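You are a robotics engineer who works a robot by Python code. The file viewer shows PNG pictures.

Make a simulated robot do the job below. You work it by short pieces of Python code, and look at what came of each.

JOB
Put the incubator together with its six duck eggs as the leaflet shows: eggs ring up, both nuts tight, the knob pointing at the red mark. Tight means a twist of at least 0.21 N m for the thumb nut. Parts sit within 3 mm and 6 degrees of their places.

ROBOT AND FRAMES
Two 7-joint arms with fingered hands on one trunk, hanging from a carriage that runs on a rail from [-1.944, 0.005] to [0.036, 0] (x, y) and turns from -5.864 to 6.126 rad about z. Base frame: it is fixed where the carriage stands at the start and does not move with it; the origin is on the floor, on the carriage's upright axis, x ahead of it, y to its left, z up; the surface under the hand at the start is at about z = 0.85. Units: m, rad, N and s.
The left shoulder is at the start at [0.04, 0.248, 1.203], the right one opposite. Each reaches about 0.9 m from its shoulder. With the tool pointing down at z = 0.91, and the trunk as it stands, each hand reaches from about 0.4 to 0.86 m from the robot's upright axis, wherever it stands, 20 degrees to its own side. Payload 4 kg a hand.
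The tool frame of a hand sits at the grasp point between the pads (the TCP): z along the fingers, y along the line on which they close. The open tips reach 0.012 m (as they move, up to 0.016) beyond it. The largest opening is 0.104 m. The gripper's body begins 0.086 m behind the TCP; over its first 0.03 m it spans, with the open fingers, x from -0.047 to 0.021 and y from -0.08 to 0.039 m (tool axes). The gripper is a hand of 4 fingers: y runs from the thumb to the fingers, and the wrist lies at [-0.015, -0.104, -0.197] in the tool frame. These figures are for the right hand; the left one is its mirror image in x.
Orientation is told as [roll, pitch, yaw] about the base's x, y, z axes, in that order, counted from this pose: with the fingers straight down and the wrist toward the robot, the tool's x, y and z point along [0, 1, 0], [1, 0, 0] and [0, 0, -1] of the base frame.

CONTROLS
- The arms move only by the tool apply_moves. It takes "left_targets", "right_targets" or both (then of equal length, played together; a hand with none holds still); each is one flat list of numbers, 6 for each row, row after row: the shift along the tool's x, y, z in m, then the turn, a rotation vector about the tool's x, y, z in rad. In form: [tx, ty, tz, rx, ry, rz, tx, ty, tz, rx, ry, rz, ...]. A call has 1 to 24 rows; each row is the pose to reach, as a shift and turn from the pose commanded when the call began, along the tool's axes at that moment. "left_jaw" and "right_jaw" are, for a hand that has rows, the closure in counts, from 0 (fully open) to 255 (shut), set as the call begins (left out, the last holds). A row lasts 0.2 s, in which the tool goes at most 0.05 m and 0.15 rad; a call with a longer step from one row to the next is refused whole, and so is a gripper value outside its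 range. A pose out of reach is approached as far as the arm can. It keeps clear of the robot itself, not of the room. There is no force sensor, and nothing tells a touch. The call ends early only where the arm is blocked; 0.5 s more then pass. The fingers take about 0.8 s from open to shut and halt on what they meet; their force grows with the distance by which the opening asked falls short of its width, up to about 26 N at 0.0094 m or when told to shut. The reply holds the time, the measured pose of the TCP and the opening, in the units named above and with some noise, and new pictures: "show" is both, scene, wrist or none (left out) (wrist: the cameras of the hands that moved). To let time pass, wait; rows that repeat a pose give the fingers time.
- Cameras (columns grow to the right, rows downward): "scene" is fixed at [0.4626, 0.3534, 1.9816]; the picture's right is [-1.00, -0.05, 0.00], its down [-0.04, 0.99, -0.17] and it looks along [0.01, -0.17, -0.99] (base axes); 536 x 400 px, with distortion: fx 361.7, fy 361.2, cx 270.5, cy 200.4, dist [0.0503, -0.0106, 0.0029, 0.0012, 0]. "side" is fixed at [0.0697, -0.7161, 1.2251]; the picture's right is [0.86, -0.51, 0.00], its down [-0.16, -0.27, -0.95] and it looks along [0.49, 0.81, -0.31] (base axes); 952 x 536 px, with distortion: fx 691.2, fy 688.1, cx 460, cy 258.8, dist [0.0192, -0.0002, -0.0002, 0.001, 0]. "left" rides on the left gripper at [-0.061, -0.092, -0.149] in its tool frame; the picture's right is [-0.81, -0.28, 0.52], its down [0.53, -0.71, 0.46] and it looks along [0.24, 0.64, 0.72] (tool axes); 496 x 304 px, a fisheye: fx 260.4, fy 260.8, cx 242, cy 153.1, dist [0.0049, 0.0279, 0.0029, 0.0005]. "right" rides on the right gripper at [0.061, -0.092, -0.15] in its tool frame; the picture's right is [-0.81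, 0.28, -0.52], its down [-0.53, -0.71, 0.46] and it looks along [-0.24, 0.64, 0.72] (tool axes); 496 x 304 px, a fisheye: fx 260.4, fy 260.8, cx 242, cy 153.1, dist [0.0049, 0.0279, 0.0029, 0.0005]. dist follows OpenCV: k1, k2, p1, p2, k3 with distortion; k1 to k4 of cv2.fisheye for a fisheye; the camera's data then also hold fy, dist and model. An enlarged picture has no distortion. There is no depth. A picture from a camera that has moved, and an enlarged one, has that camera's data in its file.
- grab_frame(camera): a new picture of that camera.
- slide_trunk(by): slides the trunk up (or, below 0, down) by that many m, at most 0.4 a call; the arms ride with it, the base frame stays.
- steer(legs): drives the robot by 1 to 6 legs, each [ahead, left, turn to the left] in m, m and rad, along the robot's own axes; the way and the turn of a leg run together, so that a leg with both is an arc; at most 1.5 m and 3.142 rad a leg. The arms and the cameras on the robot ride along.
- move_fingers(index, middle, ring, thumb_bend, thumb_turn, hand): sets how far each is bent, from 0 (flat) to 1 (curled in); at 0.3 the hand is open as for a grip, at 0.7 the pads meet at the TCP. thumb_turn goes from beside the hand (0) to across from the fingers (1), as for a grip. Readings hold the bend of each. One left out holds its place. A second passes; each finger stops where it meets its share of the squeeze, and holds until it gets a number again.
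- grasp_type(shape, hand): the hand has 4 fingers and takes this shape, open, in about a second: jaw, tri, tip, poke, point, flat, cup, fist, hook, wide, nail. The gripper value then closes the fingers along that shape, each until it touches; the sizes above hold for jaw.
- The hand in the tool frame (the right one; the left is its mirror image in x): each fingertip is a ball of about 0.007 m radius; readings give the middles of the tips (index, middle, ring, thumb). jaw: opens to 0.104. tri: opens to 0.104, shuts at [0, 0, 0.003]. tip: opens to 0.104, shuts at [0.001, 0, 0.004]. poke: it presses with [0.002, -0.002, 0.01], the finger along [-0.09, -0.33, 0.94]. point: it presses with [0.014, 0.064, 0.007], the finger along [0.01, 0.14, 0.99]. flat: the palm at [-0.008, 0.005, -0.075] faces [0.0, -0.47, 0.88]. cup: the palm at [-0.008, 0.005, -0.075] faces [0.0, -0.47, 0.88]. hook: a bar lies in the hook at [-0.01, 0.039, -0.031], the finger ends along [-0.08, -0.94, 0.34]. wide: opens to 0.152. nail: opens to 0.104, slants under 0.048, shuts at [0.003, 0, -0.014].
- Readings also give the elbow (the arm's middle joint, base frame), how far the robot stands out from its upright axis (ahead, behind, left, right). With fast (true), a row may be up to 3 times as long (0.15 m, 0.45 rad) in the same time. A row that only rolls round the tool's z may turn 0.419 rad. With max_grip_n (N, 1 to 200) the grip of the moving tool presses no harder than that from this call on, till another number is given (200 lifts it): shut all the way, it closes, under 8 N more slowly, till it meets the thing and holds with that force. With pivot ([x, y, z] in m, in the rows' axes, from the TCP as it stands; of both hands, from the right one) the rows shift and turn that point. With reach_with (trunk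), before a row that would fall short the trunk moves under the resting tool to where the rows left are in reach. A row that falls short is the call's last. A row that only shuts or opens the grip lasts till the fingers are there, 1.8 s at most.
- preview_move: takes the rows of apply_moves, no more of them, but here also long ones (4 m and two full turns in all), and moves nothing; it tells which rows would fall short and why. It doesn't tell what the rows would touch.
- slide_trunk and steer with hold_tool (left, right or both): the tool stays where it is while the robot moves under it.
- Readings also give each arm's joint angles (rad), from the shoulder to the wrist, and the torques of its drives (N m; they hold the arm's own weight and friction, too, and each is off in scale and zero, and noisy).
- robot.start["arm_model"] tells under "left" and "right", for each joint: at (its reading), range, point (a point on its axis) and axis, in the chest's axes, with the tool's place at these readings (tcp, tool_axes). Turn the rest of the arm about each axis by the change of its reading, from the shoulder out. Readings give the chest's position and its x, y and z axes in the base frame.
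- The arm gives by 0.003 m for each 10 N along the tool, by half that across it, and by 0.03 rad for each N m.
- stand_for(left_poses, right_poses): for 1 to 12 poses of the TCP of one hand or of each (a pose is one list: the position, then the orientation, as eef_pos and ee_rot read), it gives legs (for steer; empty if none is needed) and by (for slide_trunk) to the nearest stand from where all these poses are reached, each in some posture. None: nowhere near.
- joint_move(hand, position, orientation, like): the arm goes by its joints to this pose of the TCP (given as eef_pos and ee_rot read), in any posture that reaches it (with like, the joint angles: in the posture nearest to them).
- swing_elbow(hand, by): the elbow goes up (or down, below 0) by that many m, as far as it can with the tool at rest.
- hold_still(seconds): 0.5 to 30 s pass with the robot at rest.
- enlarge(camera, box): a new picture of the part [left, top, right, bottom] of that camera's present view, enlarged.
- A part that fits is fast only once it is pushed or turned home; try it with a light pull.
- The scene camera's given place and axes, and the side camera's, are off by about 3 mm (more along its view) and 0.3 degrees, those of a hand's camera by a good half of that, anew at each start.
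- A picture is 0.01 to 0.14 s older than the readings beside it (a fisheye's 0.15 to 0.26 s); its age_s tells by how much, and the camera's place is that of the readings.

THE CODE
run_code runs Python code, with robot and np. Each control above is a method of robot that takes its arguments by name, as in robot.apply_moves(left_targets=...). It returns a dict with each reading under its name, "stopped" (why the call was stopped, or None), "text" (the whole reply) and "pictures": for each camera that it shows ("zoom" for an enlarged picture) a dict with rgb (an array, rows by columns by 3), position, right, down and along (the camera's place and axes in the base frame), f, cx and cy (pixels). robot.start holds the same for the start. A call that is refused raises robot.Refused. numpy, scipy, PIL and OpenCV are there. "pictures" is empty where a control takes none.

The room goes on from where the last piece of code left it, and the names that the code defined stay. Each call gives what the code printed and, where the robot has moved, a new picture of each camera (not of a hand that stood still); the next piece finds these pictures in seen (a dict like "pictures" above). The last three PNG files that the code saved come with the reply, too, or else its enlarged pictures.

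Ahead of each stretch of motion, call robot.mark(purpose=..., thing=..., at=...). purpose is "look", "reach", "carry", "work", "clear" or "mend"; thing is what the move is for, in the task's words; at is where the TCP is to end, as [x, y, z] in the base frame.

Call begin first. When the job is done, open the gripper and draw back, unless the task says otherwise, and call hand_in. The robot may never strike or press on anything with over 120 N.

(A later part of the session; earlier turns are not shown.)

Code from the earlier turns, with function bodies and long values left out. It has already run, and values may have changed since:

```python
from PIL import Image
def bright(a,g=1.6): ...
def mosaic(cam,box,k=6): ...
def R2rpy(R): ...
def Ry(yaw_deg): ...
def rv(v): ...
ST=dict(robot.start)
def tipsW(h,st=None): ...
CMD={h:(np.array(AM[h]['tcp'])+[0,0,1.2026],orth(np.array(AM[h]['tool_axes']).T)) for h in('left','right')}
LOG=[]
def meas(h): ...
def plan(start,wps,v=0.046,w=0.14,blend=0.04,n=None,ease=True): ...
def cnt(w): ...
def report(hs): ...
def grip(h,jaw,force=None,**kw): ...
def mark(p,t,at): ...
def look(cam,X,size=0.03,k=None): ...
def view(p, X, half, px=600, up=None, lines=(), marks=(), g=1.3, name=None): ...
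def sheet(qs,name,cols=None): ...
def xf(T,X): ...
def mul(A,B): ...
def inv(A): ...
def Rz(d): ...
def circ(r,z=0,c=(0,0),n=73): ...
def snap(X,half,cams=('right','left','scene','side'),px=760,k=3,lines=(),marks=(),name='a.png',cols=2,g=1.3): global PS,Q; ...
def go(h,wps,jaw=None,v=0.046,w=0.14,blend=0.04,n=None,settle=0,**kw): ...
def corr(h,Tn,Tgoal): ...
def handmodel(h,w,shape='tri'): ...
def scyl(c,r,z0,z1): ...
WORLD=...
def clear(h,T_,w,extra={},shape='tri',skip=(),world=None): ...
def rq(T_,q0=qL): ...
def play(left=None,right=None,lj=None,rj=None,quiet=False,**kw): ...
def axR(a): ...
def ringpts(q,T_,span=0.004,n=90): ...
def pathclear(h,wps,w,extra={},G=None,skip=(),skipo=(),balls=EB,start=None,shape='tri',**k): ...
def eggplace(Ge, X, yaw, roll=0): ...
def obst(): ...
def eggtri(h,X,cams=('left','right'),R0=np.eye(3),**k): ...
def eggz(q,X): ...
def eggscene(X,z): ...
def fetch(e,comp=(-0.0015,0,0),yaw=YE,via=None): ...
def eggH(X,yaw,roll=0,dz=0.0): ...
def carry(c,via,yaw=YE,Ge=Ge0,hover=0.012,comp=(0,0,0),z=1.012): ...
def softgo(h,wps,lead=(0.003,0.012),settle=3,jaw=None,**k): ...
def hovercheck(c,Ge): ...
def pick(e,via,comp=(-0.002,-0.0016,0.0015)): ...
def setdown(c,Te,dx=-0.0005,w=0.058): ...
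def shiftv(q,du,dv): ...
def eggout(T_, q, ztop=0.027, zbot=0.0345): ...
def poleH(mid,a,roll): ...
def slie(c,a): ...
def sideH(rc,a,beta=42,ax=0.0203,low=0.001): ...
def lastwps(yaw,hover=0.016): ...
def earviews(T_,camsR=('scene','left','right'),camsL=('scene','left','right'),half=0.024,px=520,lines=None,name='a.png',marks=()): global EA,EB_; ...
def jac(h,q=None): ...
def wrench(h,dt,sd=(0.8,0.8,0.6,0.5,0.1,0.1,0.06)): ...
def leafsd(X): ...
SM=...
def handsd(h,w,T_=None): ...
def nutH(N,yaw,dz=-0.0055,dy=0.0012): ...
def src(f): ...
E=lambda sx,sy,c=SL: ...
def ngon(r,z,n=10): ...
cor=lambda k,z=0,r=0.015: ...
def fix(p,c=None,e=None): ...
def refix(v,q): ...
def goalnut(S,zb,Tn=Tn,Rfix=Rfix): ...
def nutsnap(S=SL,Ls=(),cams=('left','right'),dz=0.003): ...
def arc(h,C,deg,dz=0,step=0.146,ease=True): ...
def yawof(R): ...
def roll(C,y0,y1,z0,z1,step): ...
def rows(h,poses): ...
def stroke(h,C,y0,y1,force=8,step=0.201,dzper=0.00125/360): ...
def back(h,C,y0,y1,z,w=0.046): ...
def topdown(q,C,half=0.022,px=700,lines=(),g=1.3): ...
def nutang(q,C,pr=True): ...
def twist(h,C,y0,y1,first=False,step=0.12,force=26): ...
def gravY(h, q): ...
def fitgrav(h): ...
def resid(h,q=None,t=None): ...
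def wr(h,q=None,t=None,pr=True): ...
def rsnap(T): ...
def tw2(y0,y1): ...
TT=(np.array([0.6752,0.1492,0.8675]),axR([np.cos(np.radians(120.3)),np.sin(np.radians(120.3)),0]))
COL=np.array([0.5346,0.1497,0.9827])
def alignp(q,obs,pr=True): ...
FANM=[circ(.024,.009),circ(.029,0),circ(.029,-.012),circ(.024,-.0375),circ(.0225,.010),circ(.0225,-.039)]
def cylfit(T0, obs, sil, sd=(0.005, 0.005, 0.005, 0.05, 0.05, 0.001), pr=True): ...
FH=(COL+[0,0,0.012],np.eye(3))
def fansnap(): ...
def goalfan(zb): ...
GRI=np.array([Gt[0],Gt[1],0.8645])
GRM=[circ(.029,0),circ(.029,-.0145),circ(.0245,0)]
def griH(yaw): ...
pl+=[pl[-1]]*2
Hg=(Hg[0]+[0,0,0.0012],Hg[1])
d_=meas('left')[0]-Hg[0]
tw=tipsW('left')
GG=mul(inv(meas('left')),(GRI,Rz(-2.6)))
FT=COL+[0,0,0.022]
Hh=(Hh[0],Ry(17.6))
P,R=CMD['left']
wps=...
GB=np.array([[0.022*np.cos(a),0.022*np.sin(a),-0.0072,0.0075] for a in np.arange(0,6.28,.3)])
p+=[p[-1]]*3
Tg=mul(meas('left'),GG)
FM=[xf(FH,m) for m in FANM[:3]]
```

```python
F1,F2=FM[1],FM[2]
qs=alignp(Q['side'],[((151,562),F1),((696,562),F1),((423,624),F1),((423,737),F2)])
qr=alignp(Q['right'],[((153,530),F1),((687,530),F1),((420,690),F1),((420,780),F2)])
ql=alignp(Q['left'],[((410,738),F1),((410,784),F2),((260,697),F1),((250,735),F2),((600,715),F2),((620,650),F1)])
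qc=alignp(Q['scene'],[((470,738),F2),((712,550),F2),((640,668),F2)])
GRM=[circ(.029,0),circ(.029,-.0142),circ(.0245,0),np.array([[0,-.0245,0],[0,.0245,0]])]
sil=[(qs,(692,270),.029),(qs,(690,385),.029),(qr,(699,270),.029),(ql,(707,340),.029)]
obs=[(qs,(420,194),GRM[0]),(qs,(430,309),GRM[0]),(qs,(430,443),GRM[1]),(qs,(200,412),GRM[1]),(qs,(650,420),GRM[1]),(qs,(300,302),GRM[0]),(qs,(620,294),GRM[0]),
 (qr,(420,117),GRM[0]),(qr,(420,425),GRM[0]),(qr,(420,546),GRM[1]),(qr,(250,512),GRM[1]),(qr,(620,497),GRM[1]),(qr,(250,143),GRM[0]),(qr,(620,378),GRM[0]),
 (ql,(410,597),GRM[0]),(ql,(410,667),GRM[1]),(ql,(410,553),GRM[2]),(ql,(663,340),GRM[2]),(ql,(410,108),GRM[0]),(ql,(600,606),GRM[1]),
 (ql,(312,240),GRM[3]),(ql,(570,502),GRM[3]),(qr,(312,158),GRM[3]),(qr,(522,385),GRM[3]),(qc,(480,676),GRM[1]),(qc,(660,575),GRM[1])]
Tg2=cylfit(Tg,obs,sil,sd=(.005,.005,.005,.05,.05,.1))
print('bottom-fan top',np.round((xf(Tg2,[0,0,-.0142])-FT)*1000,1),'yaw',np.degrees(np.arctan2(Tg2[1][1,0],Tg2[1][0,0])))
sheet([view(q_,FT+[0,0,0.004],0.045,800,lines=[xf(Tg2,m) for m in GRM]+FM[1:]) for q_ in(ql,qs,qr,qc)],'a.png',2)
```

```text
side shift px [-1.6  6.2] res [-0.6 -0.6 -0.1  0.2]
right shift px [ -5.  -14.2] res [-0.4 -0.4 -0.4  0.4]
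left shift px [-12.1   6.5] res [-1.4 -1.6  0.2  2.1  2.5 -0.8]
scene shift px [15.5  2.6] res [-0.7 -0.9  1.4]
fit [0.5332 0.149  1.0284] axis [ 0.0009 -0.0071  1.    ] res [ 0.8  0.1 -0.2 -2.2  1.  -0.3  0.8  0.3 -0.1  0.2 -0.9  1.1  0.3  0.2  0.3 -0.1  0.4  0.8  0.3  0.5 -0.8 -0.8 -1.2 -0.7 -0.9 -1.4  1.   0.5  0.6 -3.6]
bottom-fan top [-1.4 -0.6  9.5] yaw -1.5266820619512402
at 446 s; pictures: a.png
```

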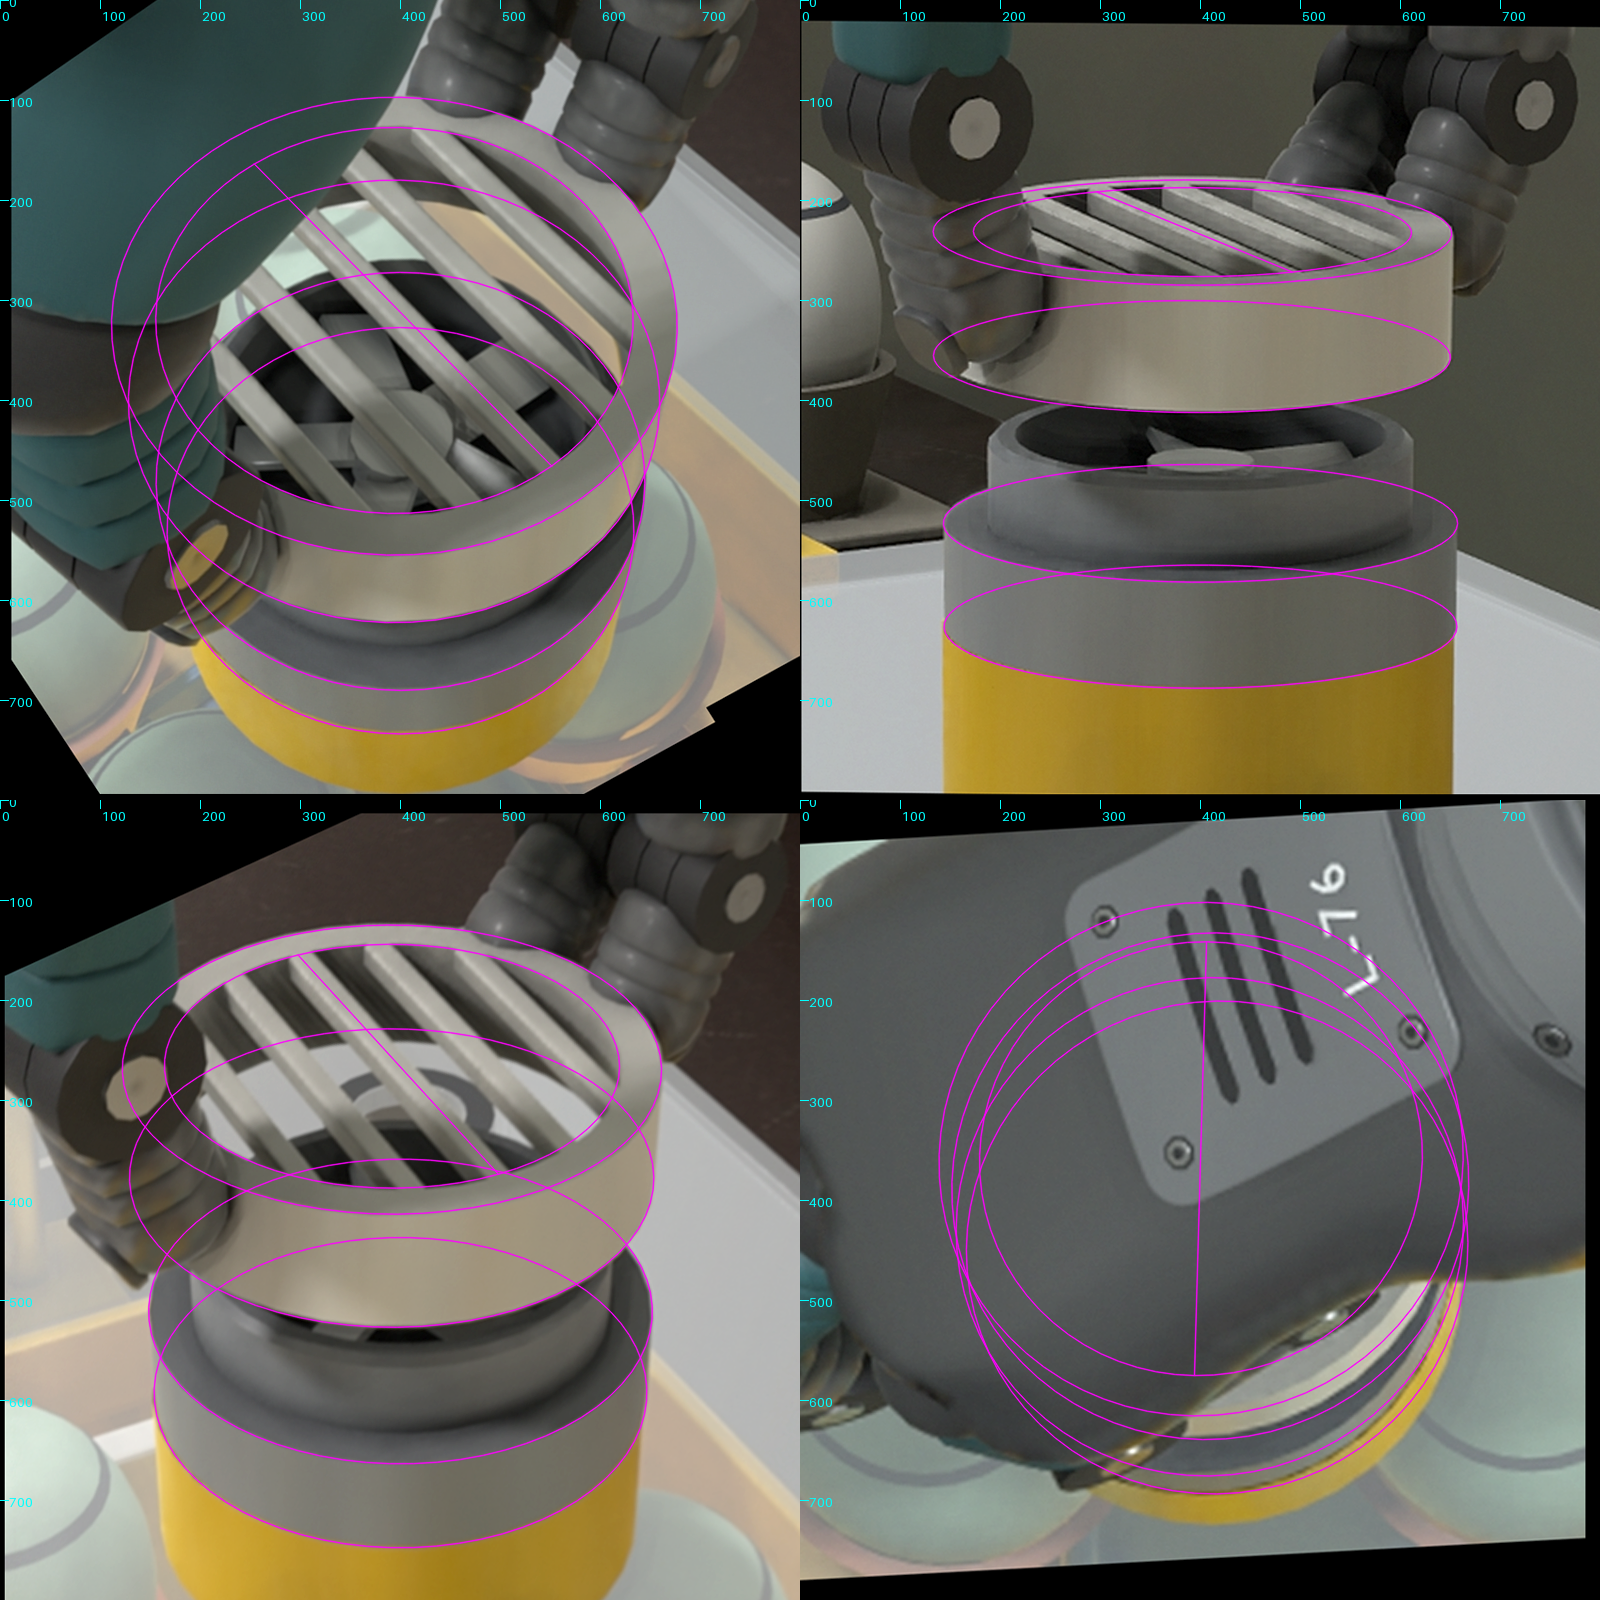

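```python
GG=mul(inv(meas('left')),Tg2)
def goalg(zb): return (FT+[-0.0007,0.0004,0.0142+zb],Rz(-0.1))
A=[corr('left',Tg2,goalg(z)) for z in (0.005,0.001,-0.002,-0.004)]
play(left=A+[A[-1]]); wr('left')
Tg3=mul(meas('left'),GG); print(np.round((xf(Tg3,[0,0,-.0142])-FT)*1000,1))
GH=(COL+[0,0,0.012+0.0142],np.eye(3))
def grisnap(): return snap(FT+[0,0,-0.003],0.04,cams=('left','side','right'),k=6,px=620,lines=[xf(GH,m) for m in GRM[:2]],cols=3)
grisnap();
```

```text
move mm [ 0.7  1.2 -4.5] rpy [-0.4  0.1 19. ]
move mm [ 0.7  1.2 -8.5] rpy [-0.4  0.1 19. ]
move mm [  0.7   1.2 -11.5] rpy [-0.4  0.1 19. ]
move mm [  0.7   1.2 -13.5] rpy [-0.4  0.1 19. ]
left t 446.6 P [0.5345 0.1502 1.0137] rpy [-0.2  0.1 18.7] err mm [-0.8  0.7  0.2] deg [ 0.15  0.09 -0.29] w 0.0478 q [1.827, 0.798, -1.84, 2.142, 1.031, -1.477, 1.726]
   tips [[-0.0097, 0.0317, 0.0042], [0.0089, 0.0316, 0.0044], [0.0249, -0.0048, -0.0669], [0.0014, -0.0337, 0.0028]] bend [0.51, 0.52, 1.0, 0.52, 1.0] tq [13.71, -1.5, 7.62, -1.79, -0.85, 0.01, 0.06]
res [-0.4  -0.49 -0.45 -0.37 -0.19 -0.06  0.08] F [-1.4  0.   1.3] M [-0.05  0.04 -0.09] +- [0.65 0.54 0.83 0.08]
[ 0.9  0.  -5.1]
at 447 s; pictures: scene, left, side, a.png
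```

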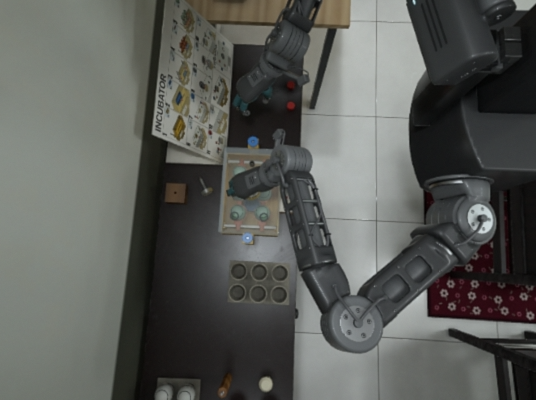

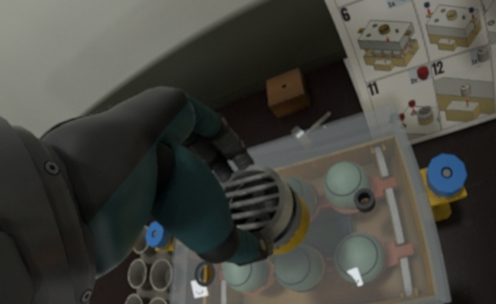

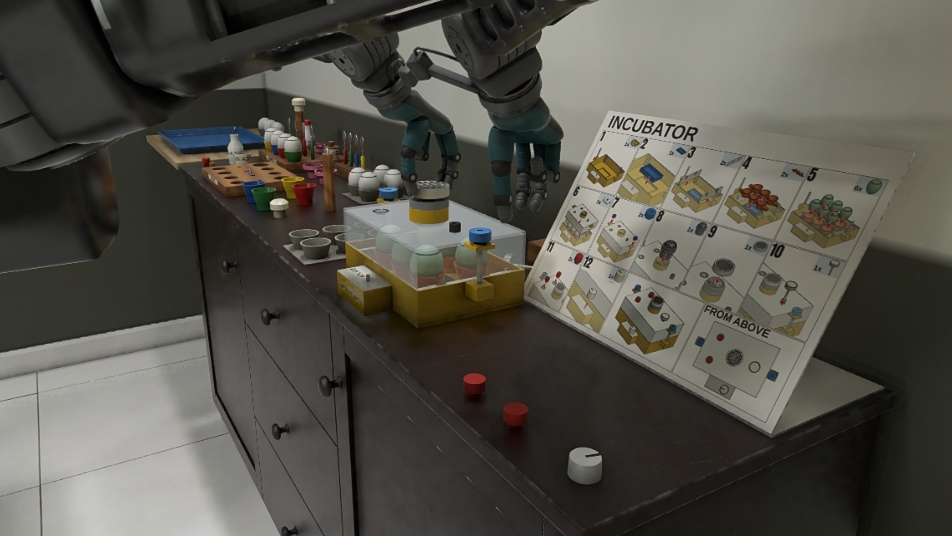

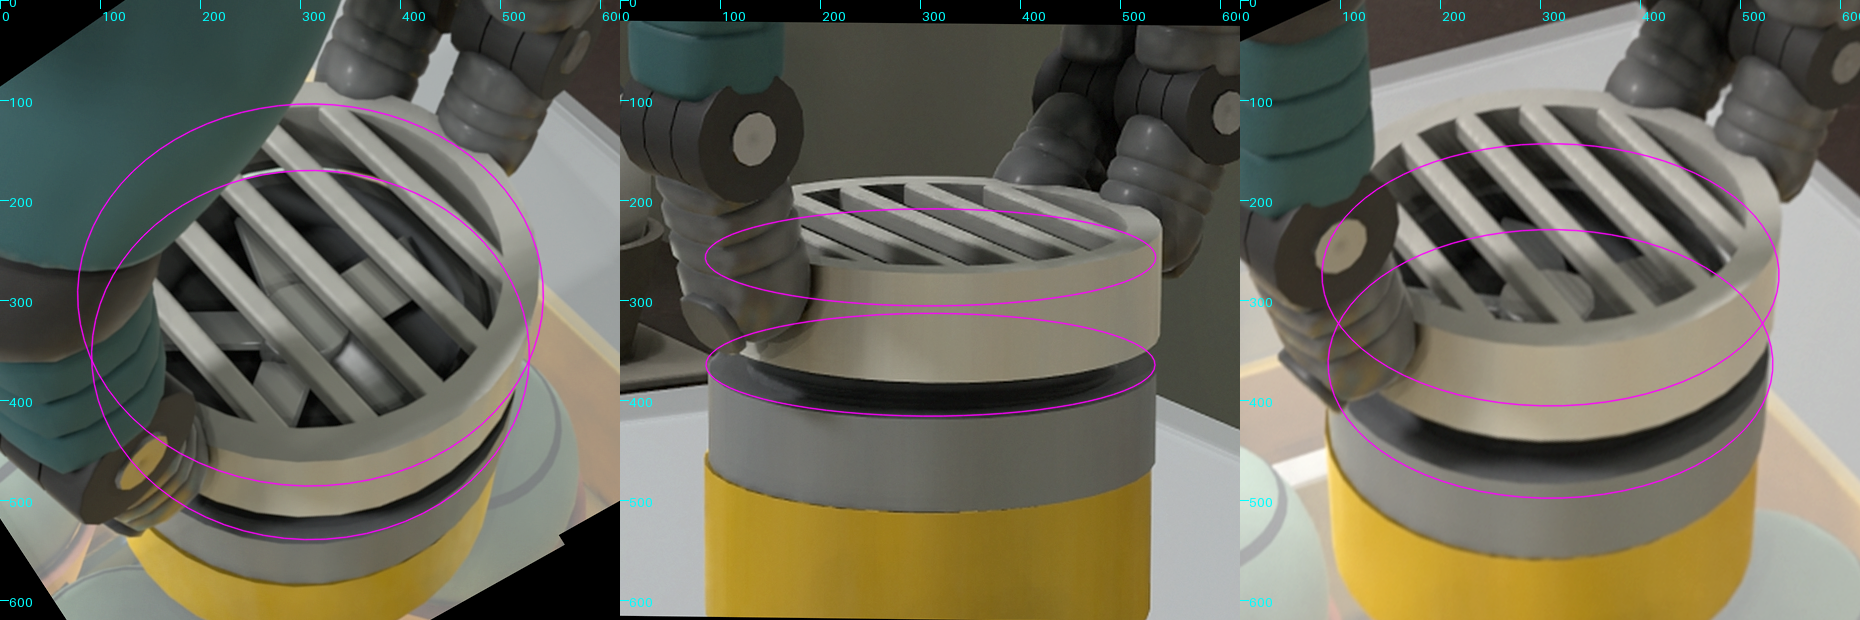

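```python
P,R=CMD['left']; P=P+[-0.0007,0,0]
mark('work','grille',P+[0,0,-0.005])
play(left=[(P+[0,0,-z],R) for z in (0.002,0.005,0.008,0.010,0.0105,0.0105)],max_grip_n=24); wr('left')
grisnap();
```

```text
left t 448.0 P [0.5353 0.1501 1.0087] rpy [-0.4 -0.1 19. ] err mm [0.7 0.6 5.7] deg [ 0.04 -0.13 -0.06] w 0.0449 q [1.813, 0.794, -1.841, 2.142, 1.018, -1.473, 1.738]
   tips [[-0.0093, 0.0292, 0.0042], [0.0092, 0.0293, 0.0034], [0.0249, -0.0048, -0.0669], [-0.0002, -0.034, 0.003]] bend [0.52, 0.53, 1.0, 0.55, 1.0] tq [9.16, -2.02, 4.15, -1.53, -0.43, 0.74, 0.02]
res [-4.98 -1.06 -3.92 -0.22  0.23  0.67  0.04] F [-5.   2.2 12.2] M [-0.04  0.07  0.05] +- [0.65 0.54 0.83 0.08]
at 448 s; pictures: scene, left, side, a.png
```

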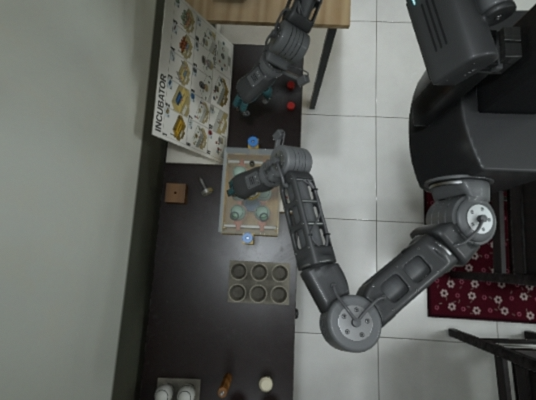

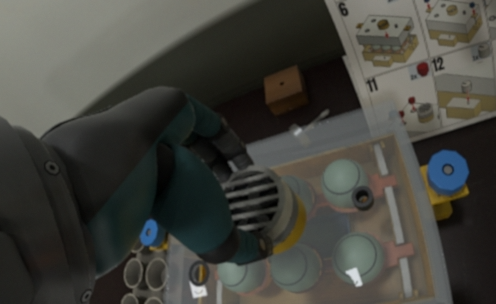

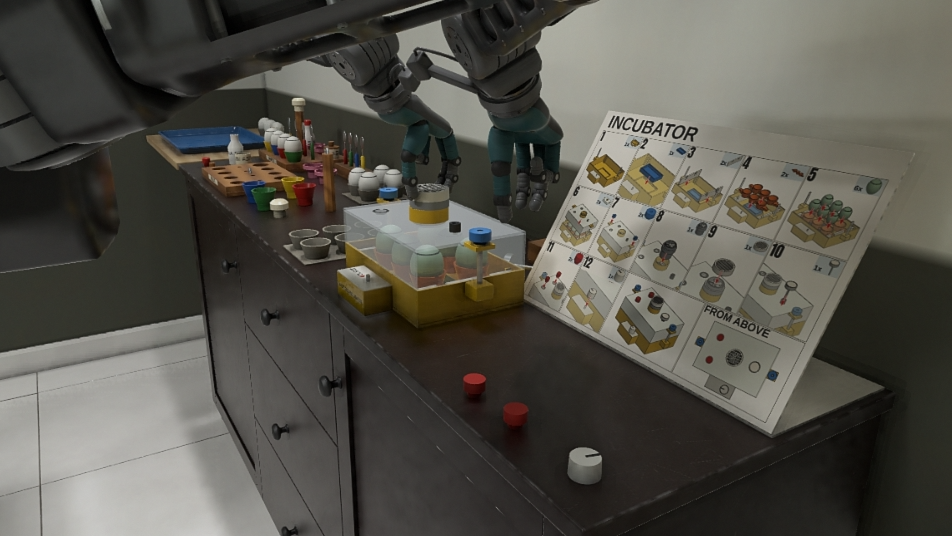

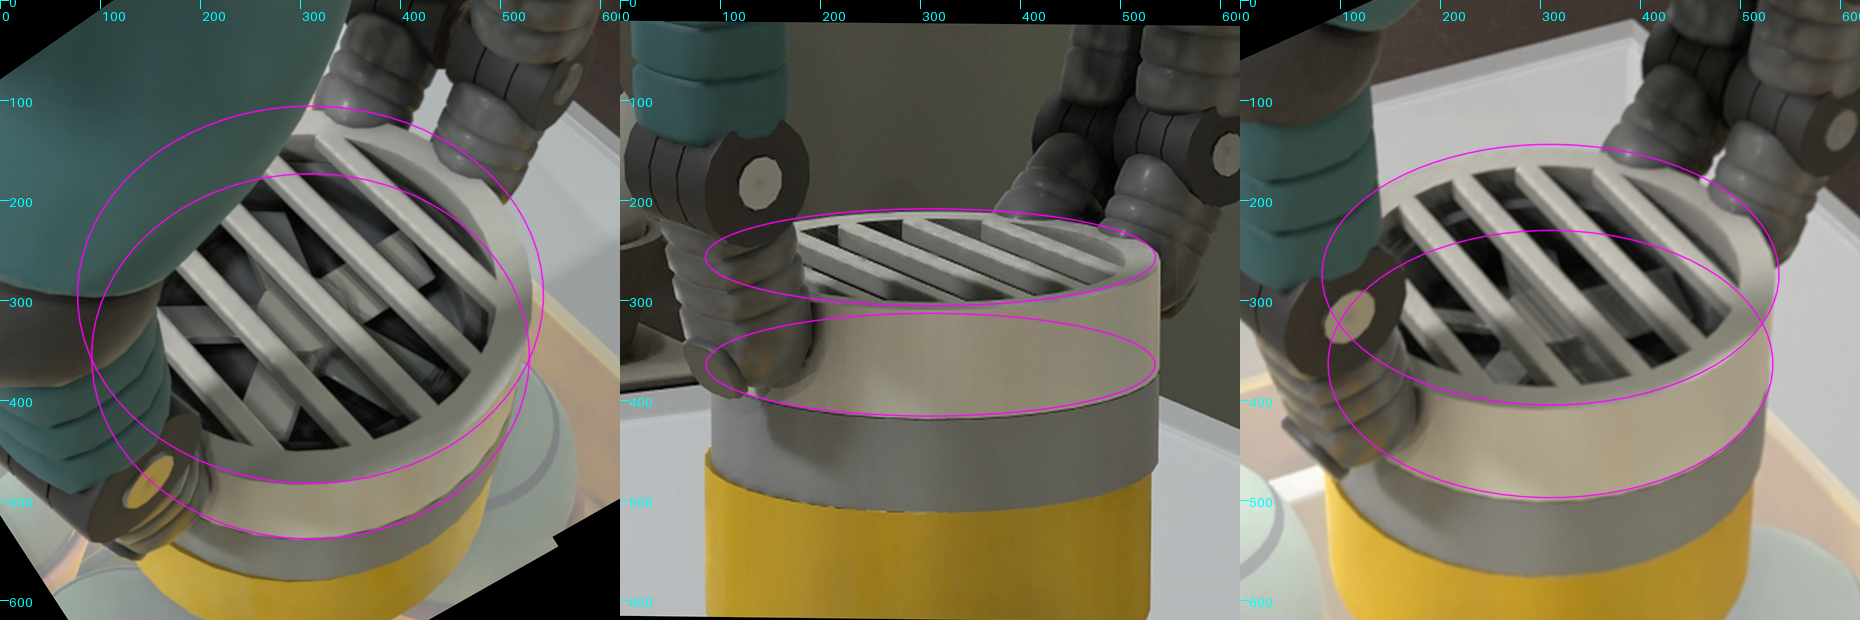

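```python
P,R=CMD['left']; zrel=meas('left')[0][2]+0.0006; P2=np.array([P[0]-0.0004,P[1]+0.0003,zrel])
play(left=[(P2+[0,0,-0.003],R),(P2+[0,0,0.001],R),(P2+[0,0,0.0035],R),(P2+[0,0,0.0035],R)]); wr('left')
snap(FT+[0,0,-0.008],0.036,cams=('side','right'),k=6,px=800,lines=[],cols=2);
```

```text
left t 449.1 P [0.535  0.1487 1.0126] rpy [-0.3  0.  18.8] err mm [ 0.8 -1.1 -0.2] deg [ 0.08 -0.05 -0.23] w 0.0442 q [1.82, 0.796, -1.831, 2.145, 1.028, -1.482, 1.73]
   tips [[-0.0085, 0.0309, 0.0041], [0.0092, 0.0293, 0.0034], [0.0249, -0.0048, -0.0669], [-0.0006, -0.0322, 0.003]] bend [0.52, 0.53, 1.0, 0.55, 1.0] tq [14.51, -0.79, 8.56, -1.17, -0.71, 0.06, -0.06]
res [ 0.4   0.18  0.49  0.22 -0.05 -0.01 -0.04] F [ 0.6 -0.1 -1.3] M [0.01 0.01 0.06] +- [0.65 0.54 0.83 0.08]
at 449 s; pictures: scene, left, side, a.png
```

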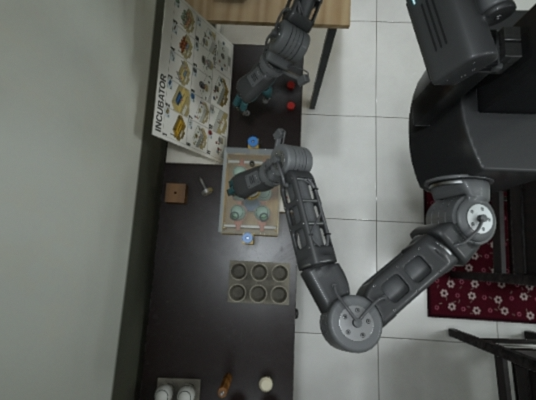

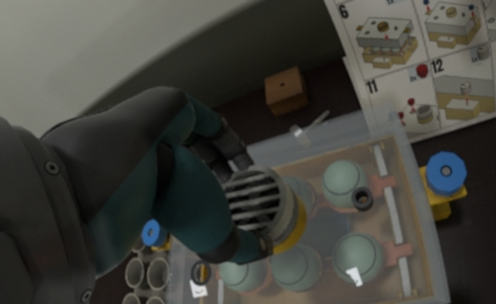

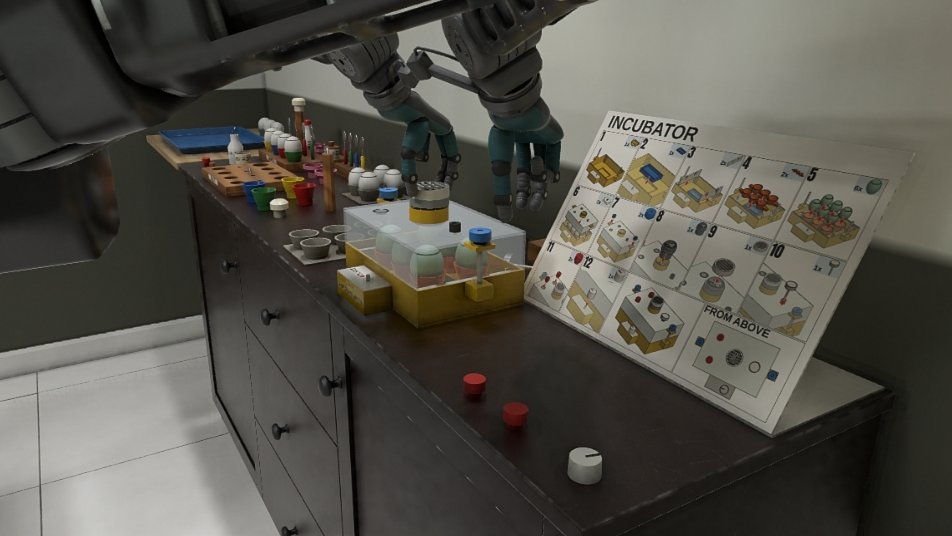

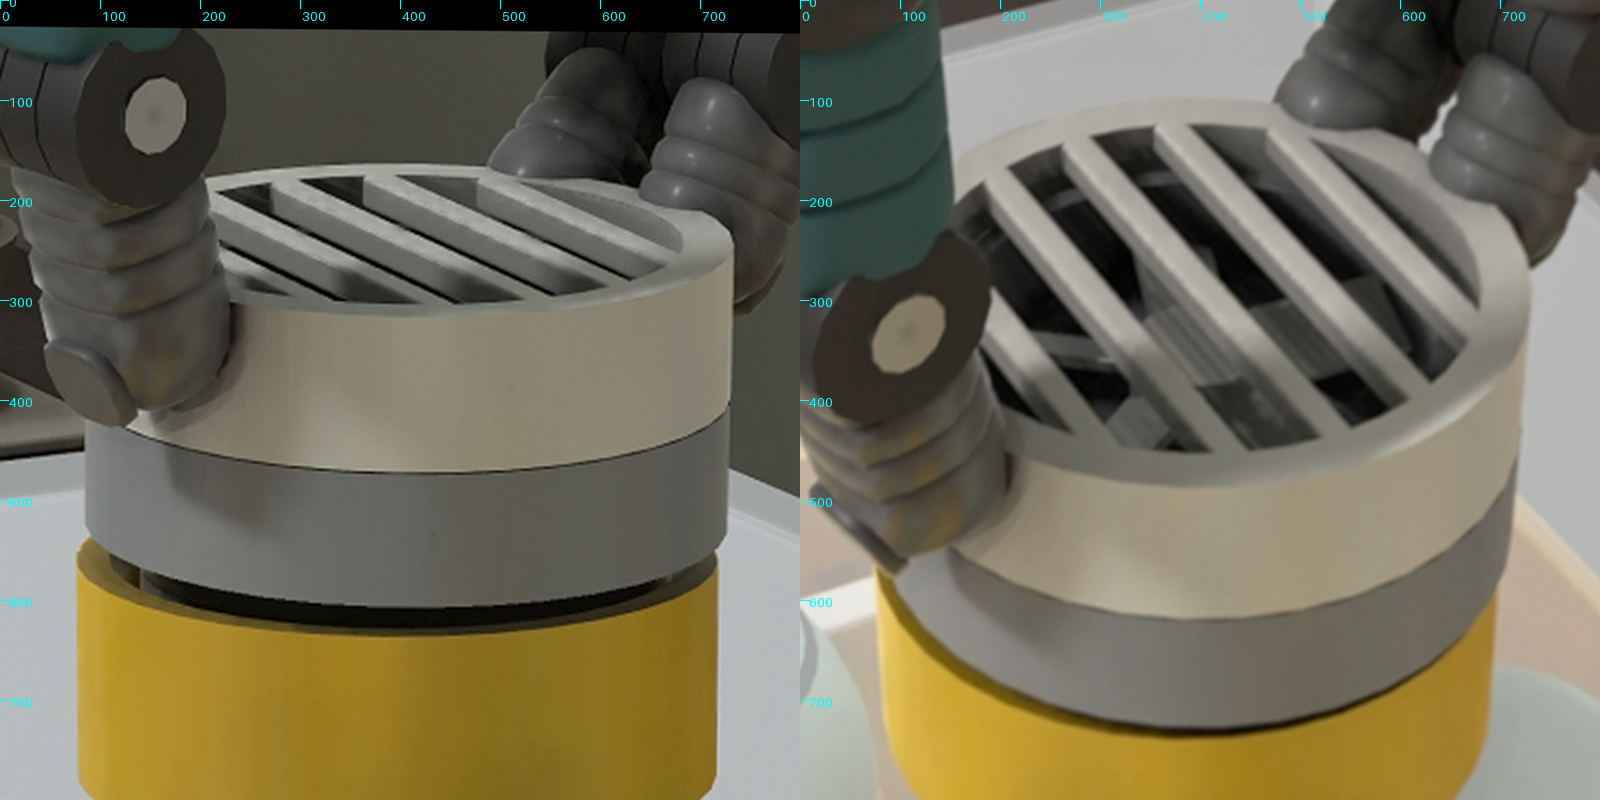

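```python
ps=mosaic('side',[585,195,790,400],6)
Image.fromarray(bright(ps['rgb'],1.15)).save('a.png'); print(ps['rgb'].shape)
```

```text
(1222, 1226, 3)
at 449 s; pictures: a.png
```

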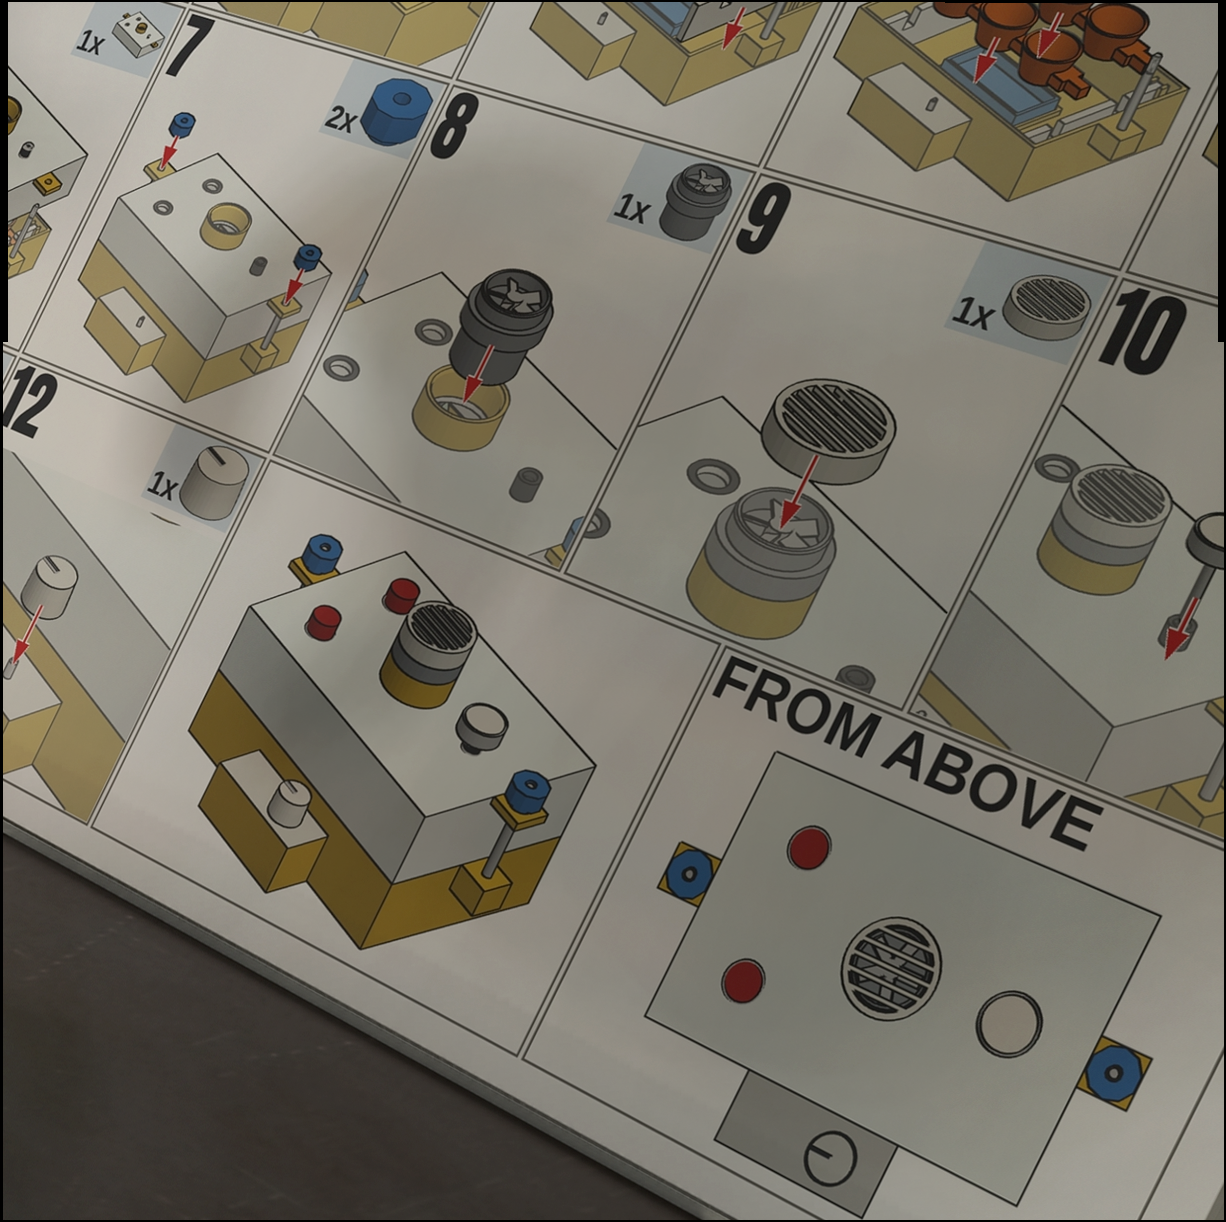

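```python
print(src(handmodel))
WORLD['fan']=scyl(COL,.0295,.9827,1.0095)
GRO=np.array([0.5346,0.0737,0.9745])
aT=TT[1][:,2]; DC=xf(TT,[0,0,-0.006])
def thH(psi,dz=0.0):
    R=Ry(30.3)@rv([np.radians(psi),0,0]); return (DC+[0,0,dz]-0.0035*R[:,2],R)
for psi in (-20,-15,-10,-5,0,5,10):
    H_=thH(psi); print(psi,'back dir',np.round(-H_[1][:,2],2),clear('left',H_,0.048,skip=('thermo','table')),clear('left',H_,0.048,world={'t':WORLD['table']}),clear('left',(H_[0]-0.05*H_[1][:,2],H_[1]),0.048,skip=('thermo',)),rq(H_,ST['left_joint angles']))
def plR(b):
    z=np.array([np.cos(np.radians(b)),np.sin(np.radians(b)),0]); x=np.array([0,0,1.]); return np.stack([x,np.cross(z,x),z],1)
def plH(b,d): 
    R=plR(b); return (GRO+[0,0,0.056-d]-0.0035*R[:,2],R)
q0=rq(thH(-10),ST['left_joint angles'])[1]
for b in (-30,-15,0,10,20,30,45,60):
    print(b,[clear('left',plH(b,d),0.032,skip=('thermo',)) for d in (0,0.03,0.04,0.05)],clear('left',plH(b,0.04),0.05,skip=('thermo',)),rq(plH(b,0.0),q0))
```

```text
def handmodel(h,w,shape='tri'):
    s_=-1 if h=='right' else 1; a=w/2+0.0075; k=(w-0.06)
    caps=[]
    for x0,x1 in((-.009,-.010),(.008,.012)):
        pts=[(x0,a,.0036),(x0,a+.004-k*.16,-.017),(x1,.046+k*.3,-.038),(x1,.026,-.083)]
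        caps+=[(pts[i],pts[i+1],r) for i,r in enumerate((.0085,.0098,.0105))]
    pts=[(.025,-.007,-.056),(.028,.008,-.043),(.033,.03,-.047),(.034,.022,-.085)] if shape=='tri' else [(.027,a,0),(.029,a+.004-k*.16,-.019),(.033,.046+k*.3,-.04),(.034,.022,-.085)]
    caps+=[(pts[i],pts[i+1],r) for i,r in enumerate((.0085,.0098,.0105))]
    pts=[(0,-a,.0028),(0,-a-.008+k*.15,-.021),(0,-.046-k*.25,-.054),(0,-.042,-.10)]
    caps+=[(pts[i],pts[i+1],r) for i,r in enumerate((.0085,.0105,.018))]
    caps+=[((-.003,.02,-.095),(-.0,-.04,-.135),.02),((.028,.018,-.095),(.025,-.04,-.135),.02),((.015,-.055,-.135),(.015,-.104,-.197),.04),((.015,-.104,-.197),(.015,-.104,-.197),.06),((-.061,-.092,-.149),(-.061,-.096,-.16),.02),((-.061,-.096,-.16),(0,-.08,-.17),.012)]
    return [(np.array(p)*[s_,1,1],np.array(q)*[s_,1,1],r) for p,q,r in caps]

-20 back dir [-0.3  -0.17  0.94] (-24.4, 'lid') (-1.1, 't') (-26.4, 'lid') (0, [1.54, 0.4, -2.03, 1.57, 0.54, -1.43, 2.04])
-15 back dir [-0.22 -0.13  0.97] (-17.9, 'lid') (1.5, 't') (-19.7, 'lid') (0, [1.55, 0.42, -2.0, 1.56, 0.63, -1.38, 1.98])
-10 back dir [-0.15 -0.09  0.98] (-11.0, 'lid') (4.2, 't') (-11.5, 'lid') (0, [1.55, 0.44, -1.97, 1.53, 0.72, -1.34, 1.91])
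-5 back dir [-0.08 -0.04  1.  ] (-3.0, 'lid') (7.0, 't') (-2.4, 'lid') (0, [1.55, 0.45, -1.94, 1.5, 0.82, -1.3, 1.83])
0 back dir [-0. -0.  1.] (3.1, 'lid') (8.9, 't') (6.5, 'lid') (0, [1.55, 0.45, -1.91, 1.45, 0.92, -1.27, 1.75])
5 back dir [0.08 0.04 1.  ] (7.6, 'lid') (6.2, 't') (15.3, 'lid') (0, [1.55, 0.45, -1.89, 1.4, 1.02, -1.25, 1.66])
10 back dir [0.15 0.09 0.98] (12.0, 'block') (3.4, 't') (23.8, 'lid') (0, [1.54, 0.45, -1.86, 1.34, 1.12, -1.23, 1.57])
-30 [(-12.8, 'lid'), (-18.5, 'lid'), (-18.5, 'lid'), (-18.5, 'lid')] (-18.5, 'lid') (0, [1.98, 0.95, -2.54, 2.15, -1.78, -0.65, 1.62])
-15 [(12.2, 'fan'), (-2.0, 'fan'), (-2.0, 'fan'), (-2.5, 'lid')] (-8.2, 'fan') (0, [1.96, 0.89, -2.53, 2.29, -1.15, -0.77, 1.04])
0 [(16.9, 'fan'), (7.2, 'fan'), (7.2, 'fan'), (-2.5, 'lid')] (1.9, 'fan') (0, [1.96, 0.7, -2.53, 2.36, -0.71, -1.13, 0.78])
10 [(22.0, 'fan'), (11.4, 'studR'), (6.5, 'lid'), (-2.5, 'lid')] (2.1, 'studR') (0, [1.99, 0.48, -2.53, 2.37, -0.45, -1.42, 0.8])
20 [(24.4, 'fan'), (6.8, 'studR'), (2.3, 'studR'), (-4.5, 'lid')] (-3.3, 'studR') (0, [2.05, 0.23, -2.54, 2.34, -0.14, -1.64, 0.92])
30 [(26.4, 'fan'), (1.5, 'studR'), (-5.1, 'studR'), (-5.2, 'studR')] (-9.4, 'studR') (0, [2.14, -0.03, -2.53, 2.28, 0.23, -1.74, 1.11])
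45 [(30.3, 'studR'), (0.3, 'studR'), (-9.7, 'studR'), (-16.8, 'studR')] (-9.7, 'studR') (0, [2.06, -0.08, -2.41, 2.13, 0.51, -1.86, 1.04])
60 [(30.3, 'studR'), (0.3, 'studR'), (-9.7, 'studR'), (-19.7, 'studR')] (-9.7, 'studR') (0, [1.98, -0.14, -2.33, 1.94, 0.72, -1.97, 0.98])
at 449 s; pictures: none, as the robot has not moved
```

```python
print(CMD['left'][0], np.degrees(R2rpy(CMD['left'][1])), CMD['right'][0])
report(['left','right'])
wr('left')
snap(COL+[0,0,0.01],0.06,cams=('right','side','left','scene'))
print(WORLD.keys(), SM.keys())
print(DC, TT, GRO)
print([ (l) for l in LOG[-6:]][:1] if False else len(LOG))
```

```text
[0.5342 0.1498 1.0128] [-0.4003  0.0751 19.0266] [ 0.53 -0.08  1.03]
left t 449.1 P [0.535  0.1487 1.0126] rpy [-0.3  0.  18.8] err mm [ 0.8 -1.1 -0.2] deg [ 0.08 -0.05 -0.23] w 0.0442 q [1.82, 0.796, -1.831, 2.145, 1.028, -1.482, 1.73]
   tips [[-0.0085, 0.0309, 0.0041], [0.0092, 0.0293, 0.0034], [0.0249, -0.0048, -0.0669], [-0.0006, -0.0322, 0.003]] bend [0.52, 0.53, 1.0, 0.55, 1.0] tq [14.51, -0.79, 8.56, -1.17, -0.71, 0.06, -0.06]
right t 449.1 P [ 0.5289 -0.0798  1.0309] rpy [ 0.   0.1 29.6] err mm [-1.1  0.2  0.9] deg [-0.06  0.1  -0.38] w 0.0474 q [1.984, 0.794, -1.962, 2.108, 1.25, -0.909, 0.953]
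   tips [[0.0088, 0.0299, 0.0037], [-0.0088, 0.0301, 0.0044], [-0.0251, -0.0069, -0.0563], [0.0006, -0.0311, 0.0022]] bend [0.52, 0.52, 0.95, 0.51, 1.0] tq [15.62, -1.19, 4.49, -2.79, -0.12, 0.61, 0.33]
res [ 0.4   0.18  0.49  0.22 -0.05 -0.01 -0.04] F [ 0.6 -0.1 -1.3] M [0.01 0.01 0.06] +- [0.65 0.54 0.83 0.08]
dict_keys(['table', 'wall', 'lid', 'collar', 'base', 'ctl', 'studL', 'studR', 'blkL', 'blkR', 'post', 'cream', 'carton', 'block', 'grom', 'earR', 'earL', 'shaft', 'leaflet', 'thermo', 'fan']) dict_keys(['plug1', 'plug2', 'knob'])
[0.6782 0.144  0.8675] (array([0.6752, 0.1492, 0.8675]), array([[ 0.7455,  0.4356, -0.5045],
       [ 0.4356,  0.2545,  0.8634],
       [ 0.5045, -0.8634,  0.    ]])) [0.5346 0.0737 0.9745]
208
at 449 s; pictures: a.png
```

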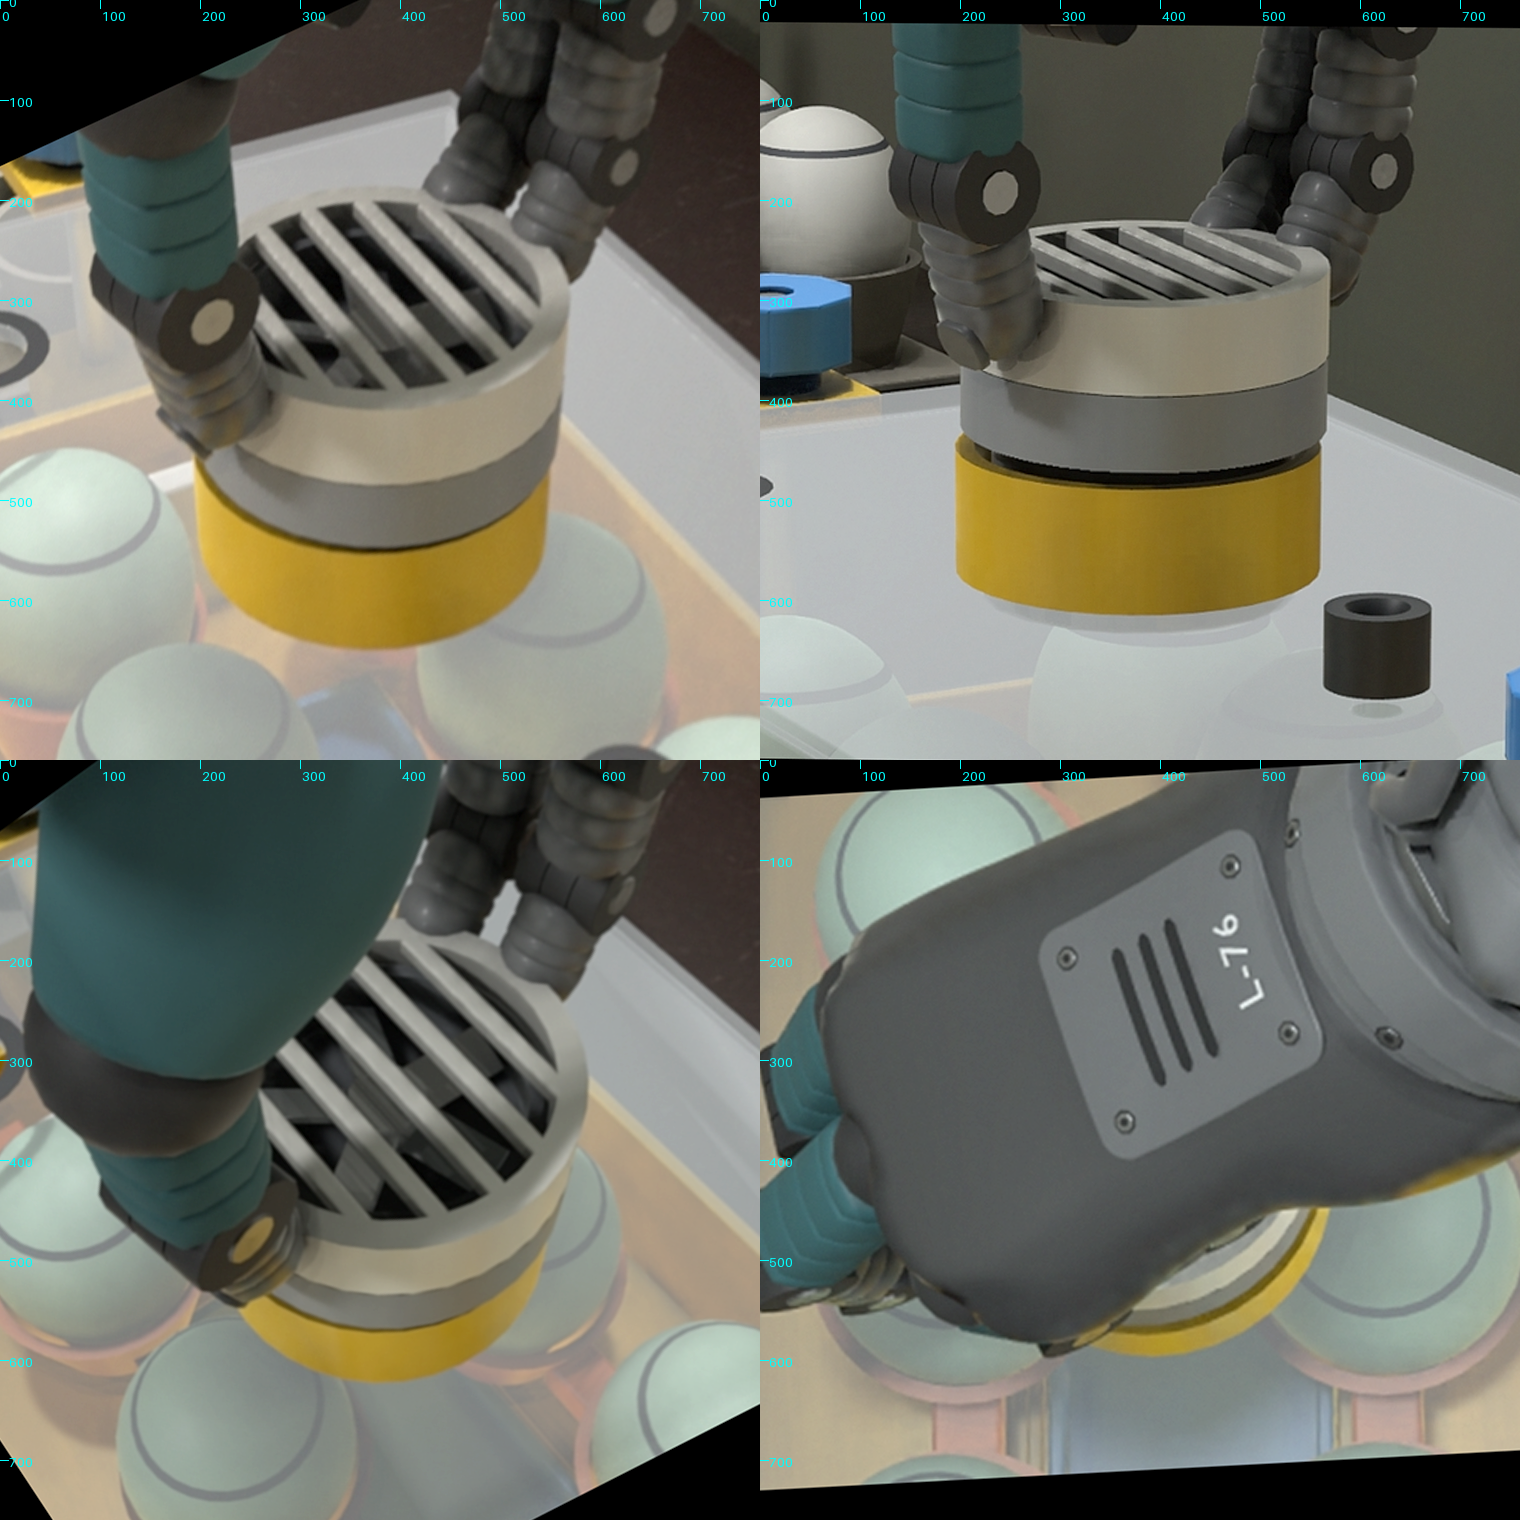

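```python
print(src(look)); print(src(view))
Lc=np.array([0.70,-0.16,0.98])
snap(Lc,0.24,cams=('side','right'),px=900,k=3,name='a.png')
```

```text
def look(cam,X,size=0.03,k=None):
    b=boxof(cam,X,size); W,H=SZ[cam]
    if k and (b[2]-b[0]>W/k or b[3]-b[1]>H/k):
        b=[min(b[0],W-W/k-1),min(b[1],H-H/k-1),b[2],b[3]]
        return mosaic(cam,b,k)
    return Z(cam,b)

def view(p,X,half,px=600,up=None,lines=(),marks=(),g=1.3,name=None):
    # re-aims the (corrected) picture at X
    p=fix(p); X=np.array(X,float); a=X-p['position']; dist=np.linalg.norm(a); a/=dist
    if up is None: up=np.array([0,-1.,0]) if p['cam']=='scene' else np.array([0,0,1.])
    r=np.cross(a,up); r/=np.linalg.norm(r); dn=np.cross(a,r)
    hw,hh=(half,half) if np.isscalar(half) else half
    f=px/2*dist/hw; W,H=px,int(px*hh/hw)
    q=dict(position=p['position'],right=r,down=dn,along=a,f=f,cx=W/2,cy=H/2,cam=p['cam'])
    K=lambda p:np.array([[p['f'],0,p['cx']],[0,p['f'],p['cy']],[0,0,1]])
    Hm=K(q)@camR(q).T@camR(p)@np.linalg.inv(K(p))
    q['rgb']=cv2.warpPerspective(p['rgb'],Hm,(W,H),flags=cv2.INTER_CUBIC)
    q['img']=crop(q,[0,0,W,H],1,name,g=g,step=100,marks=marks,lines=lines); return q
at 449 s; pictures: a.png
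```

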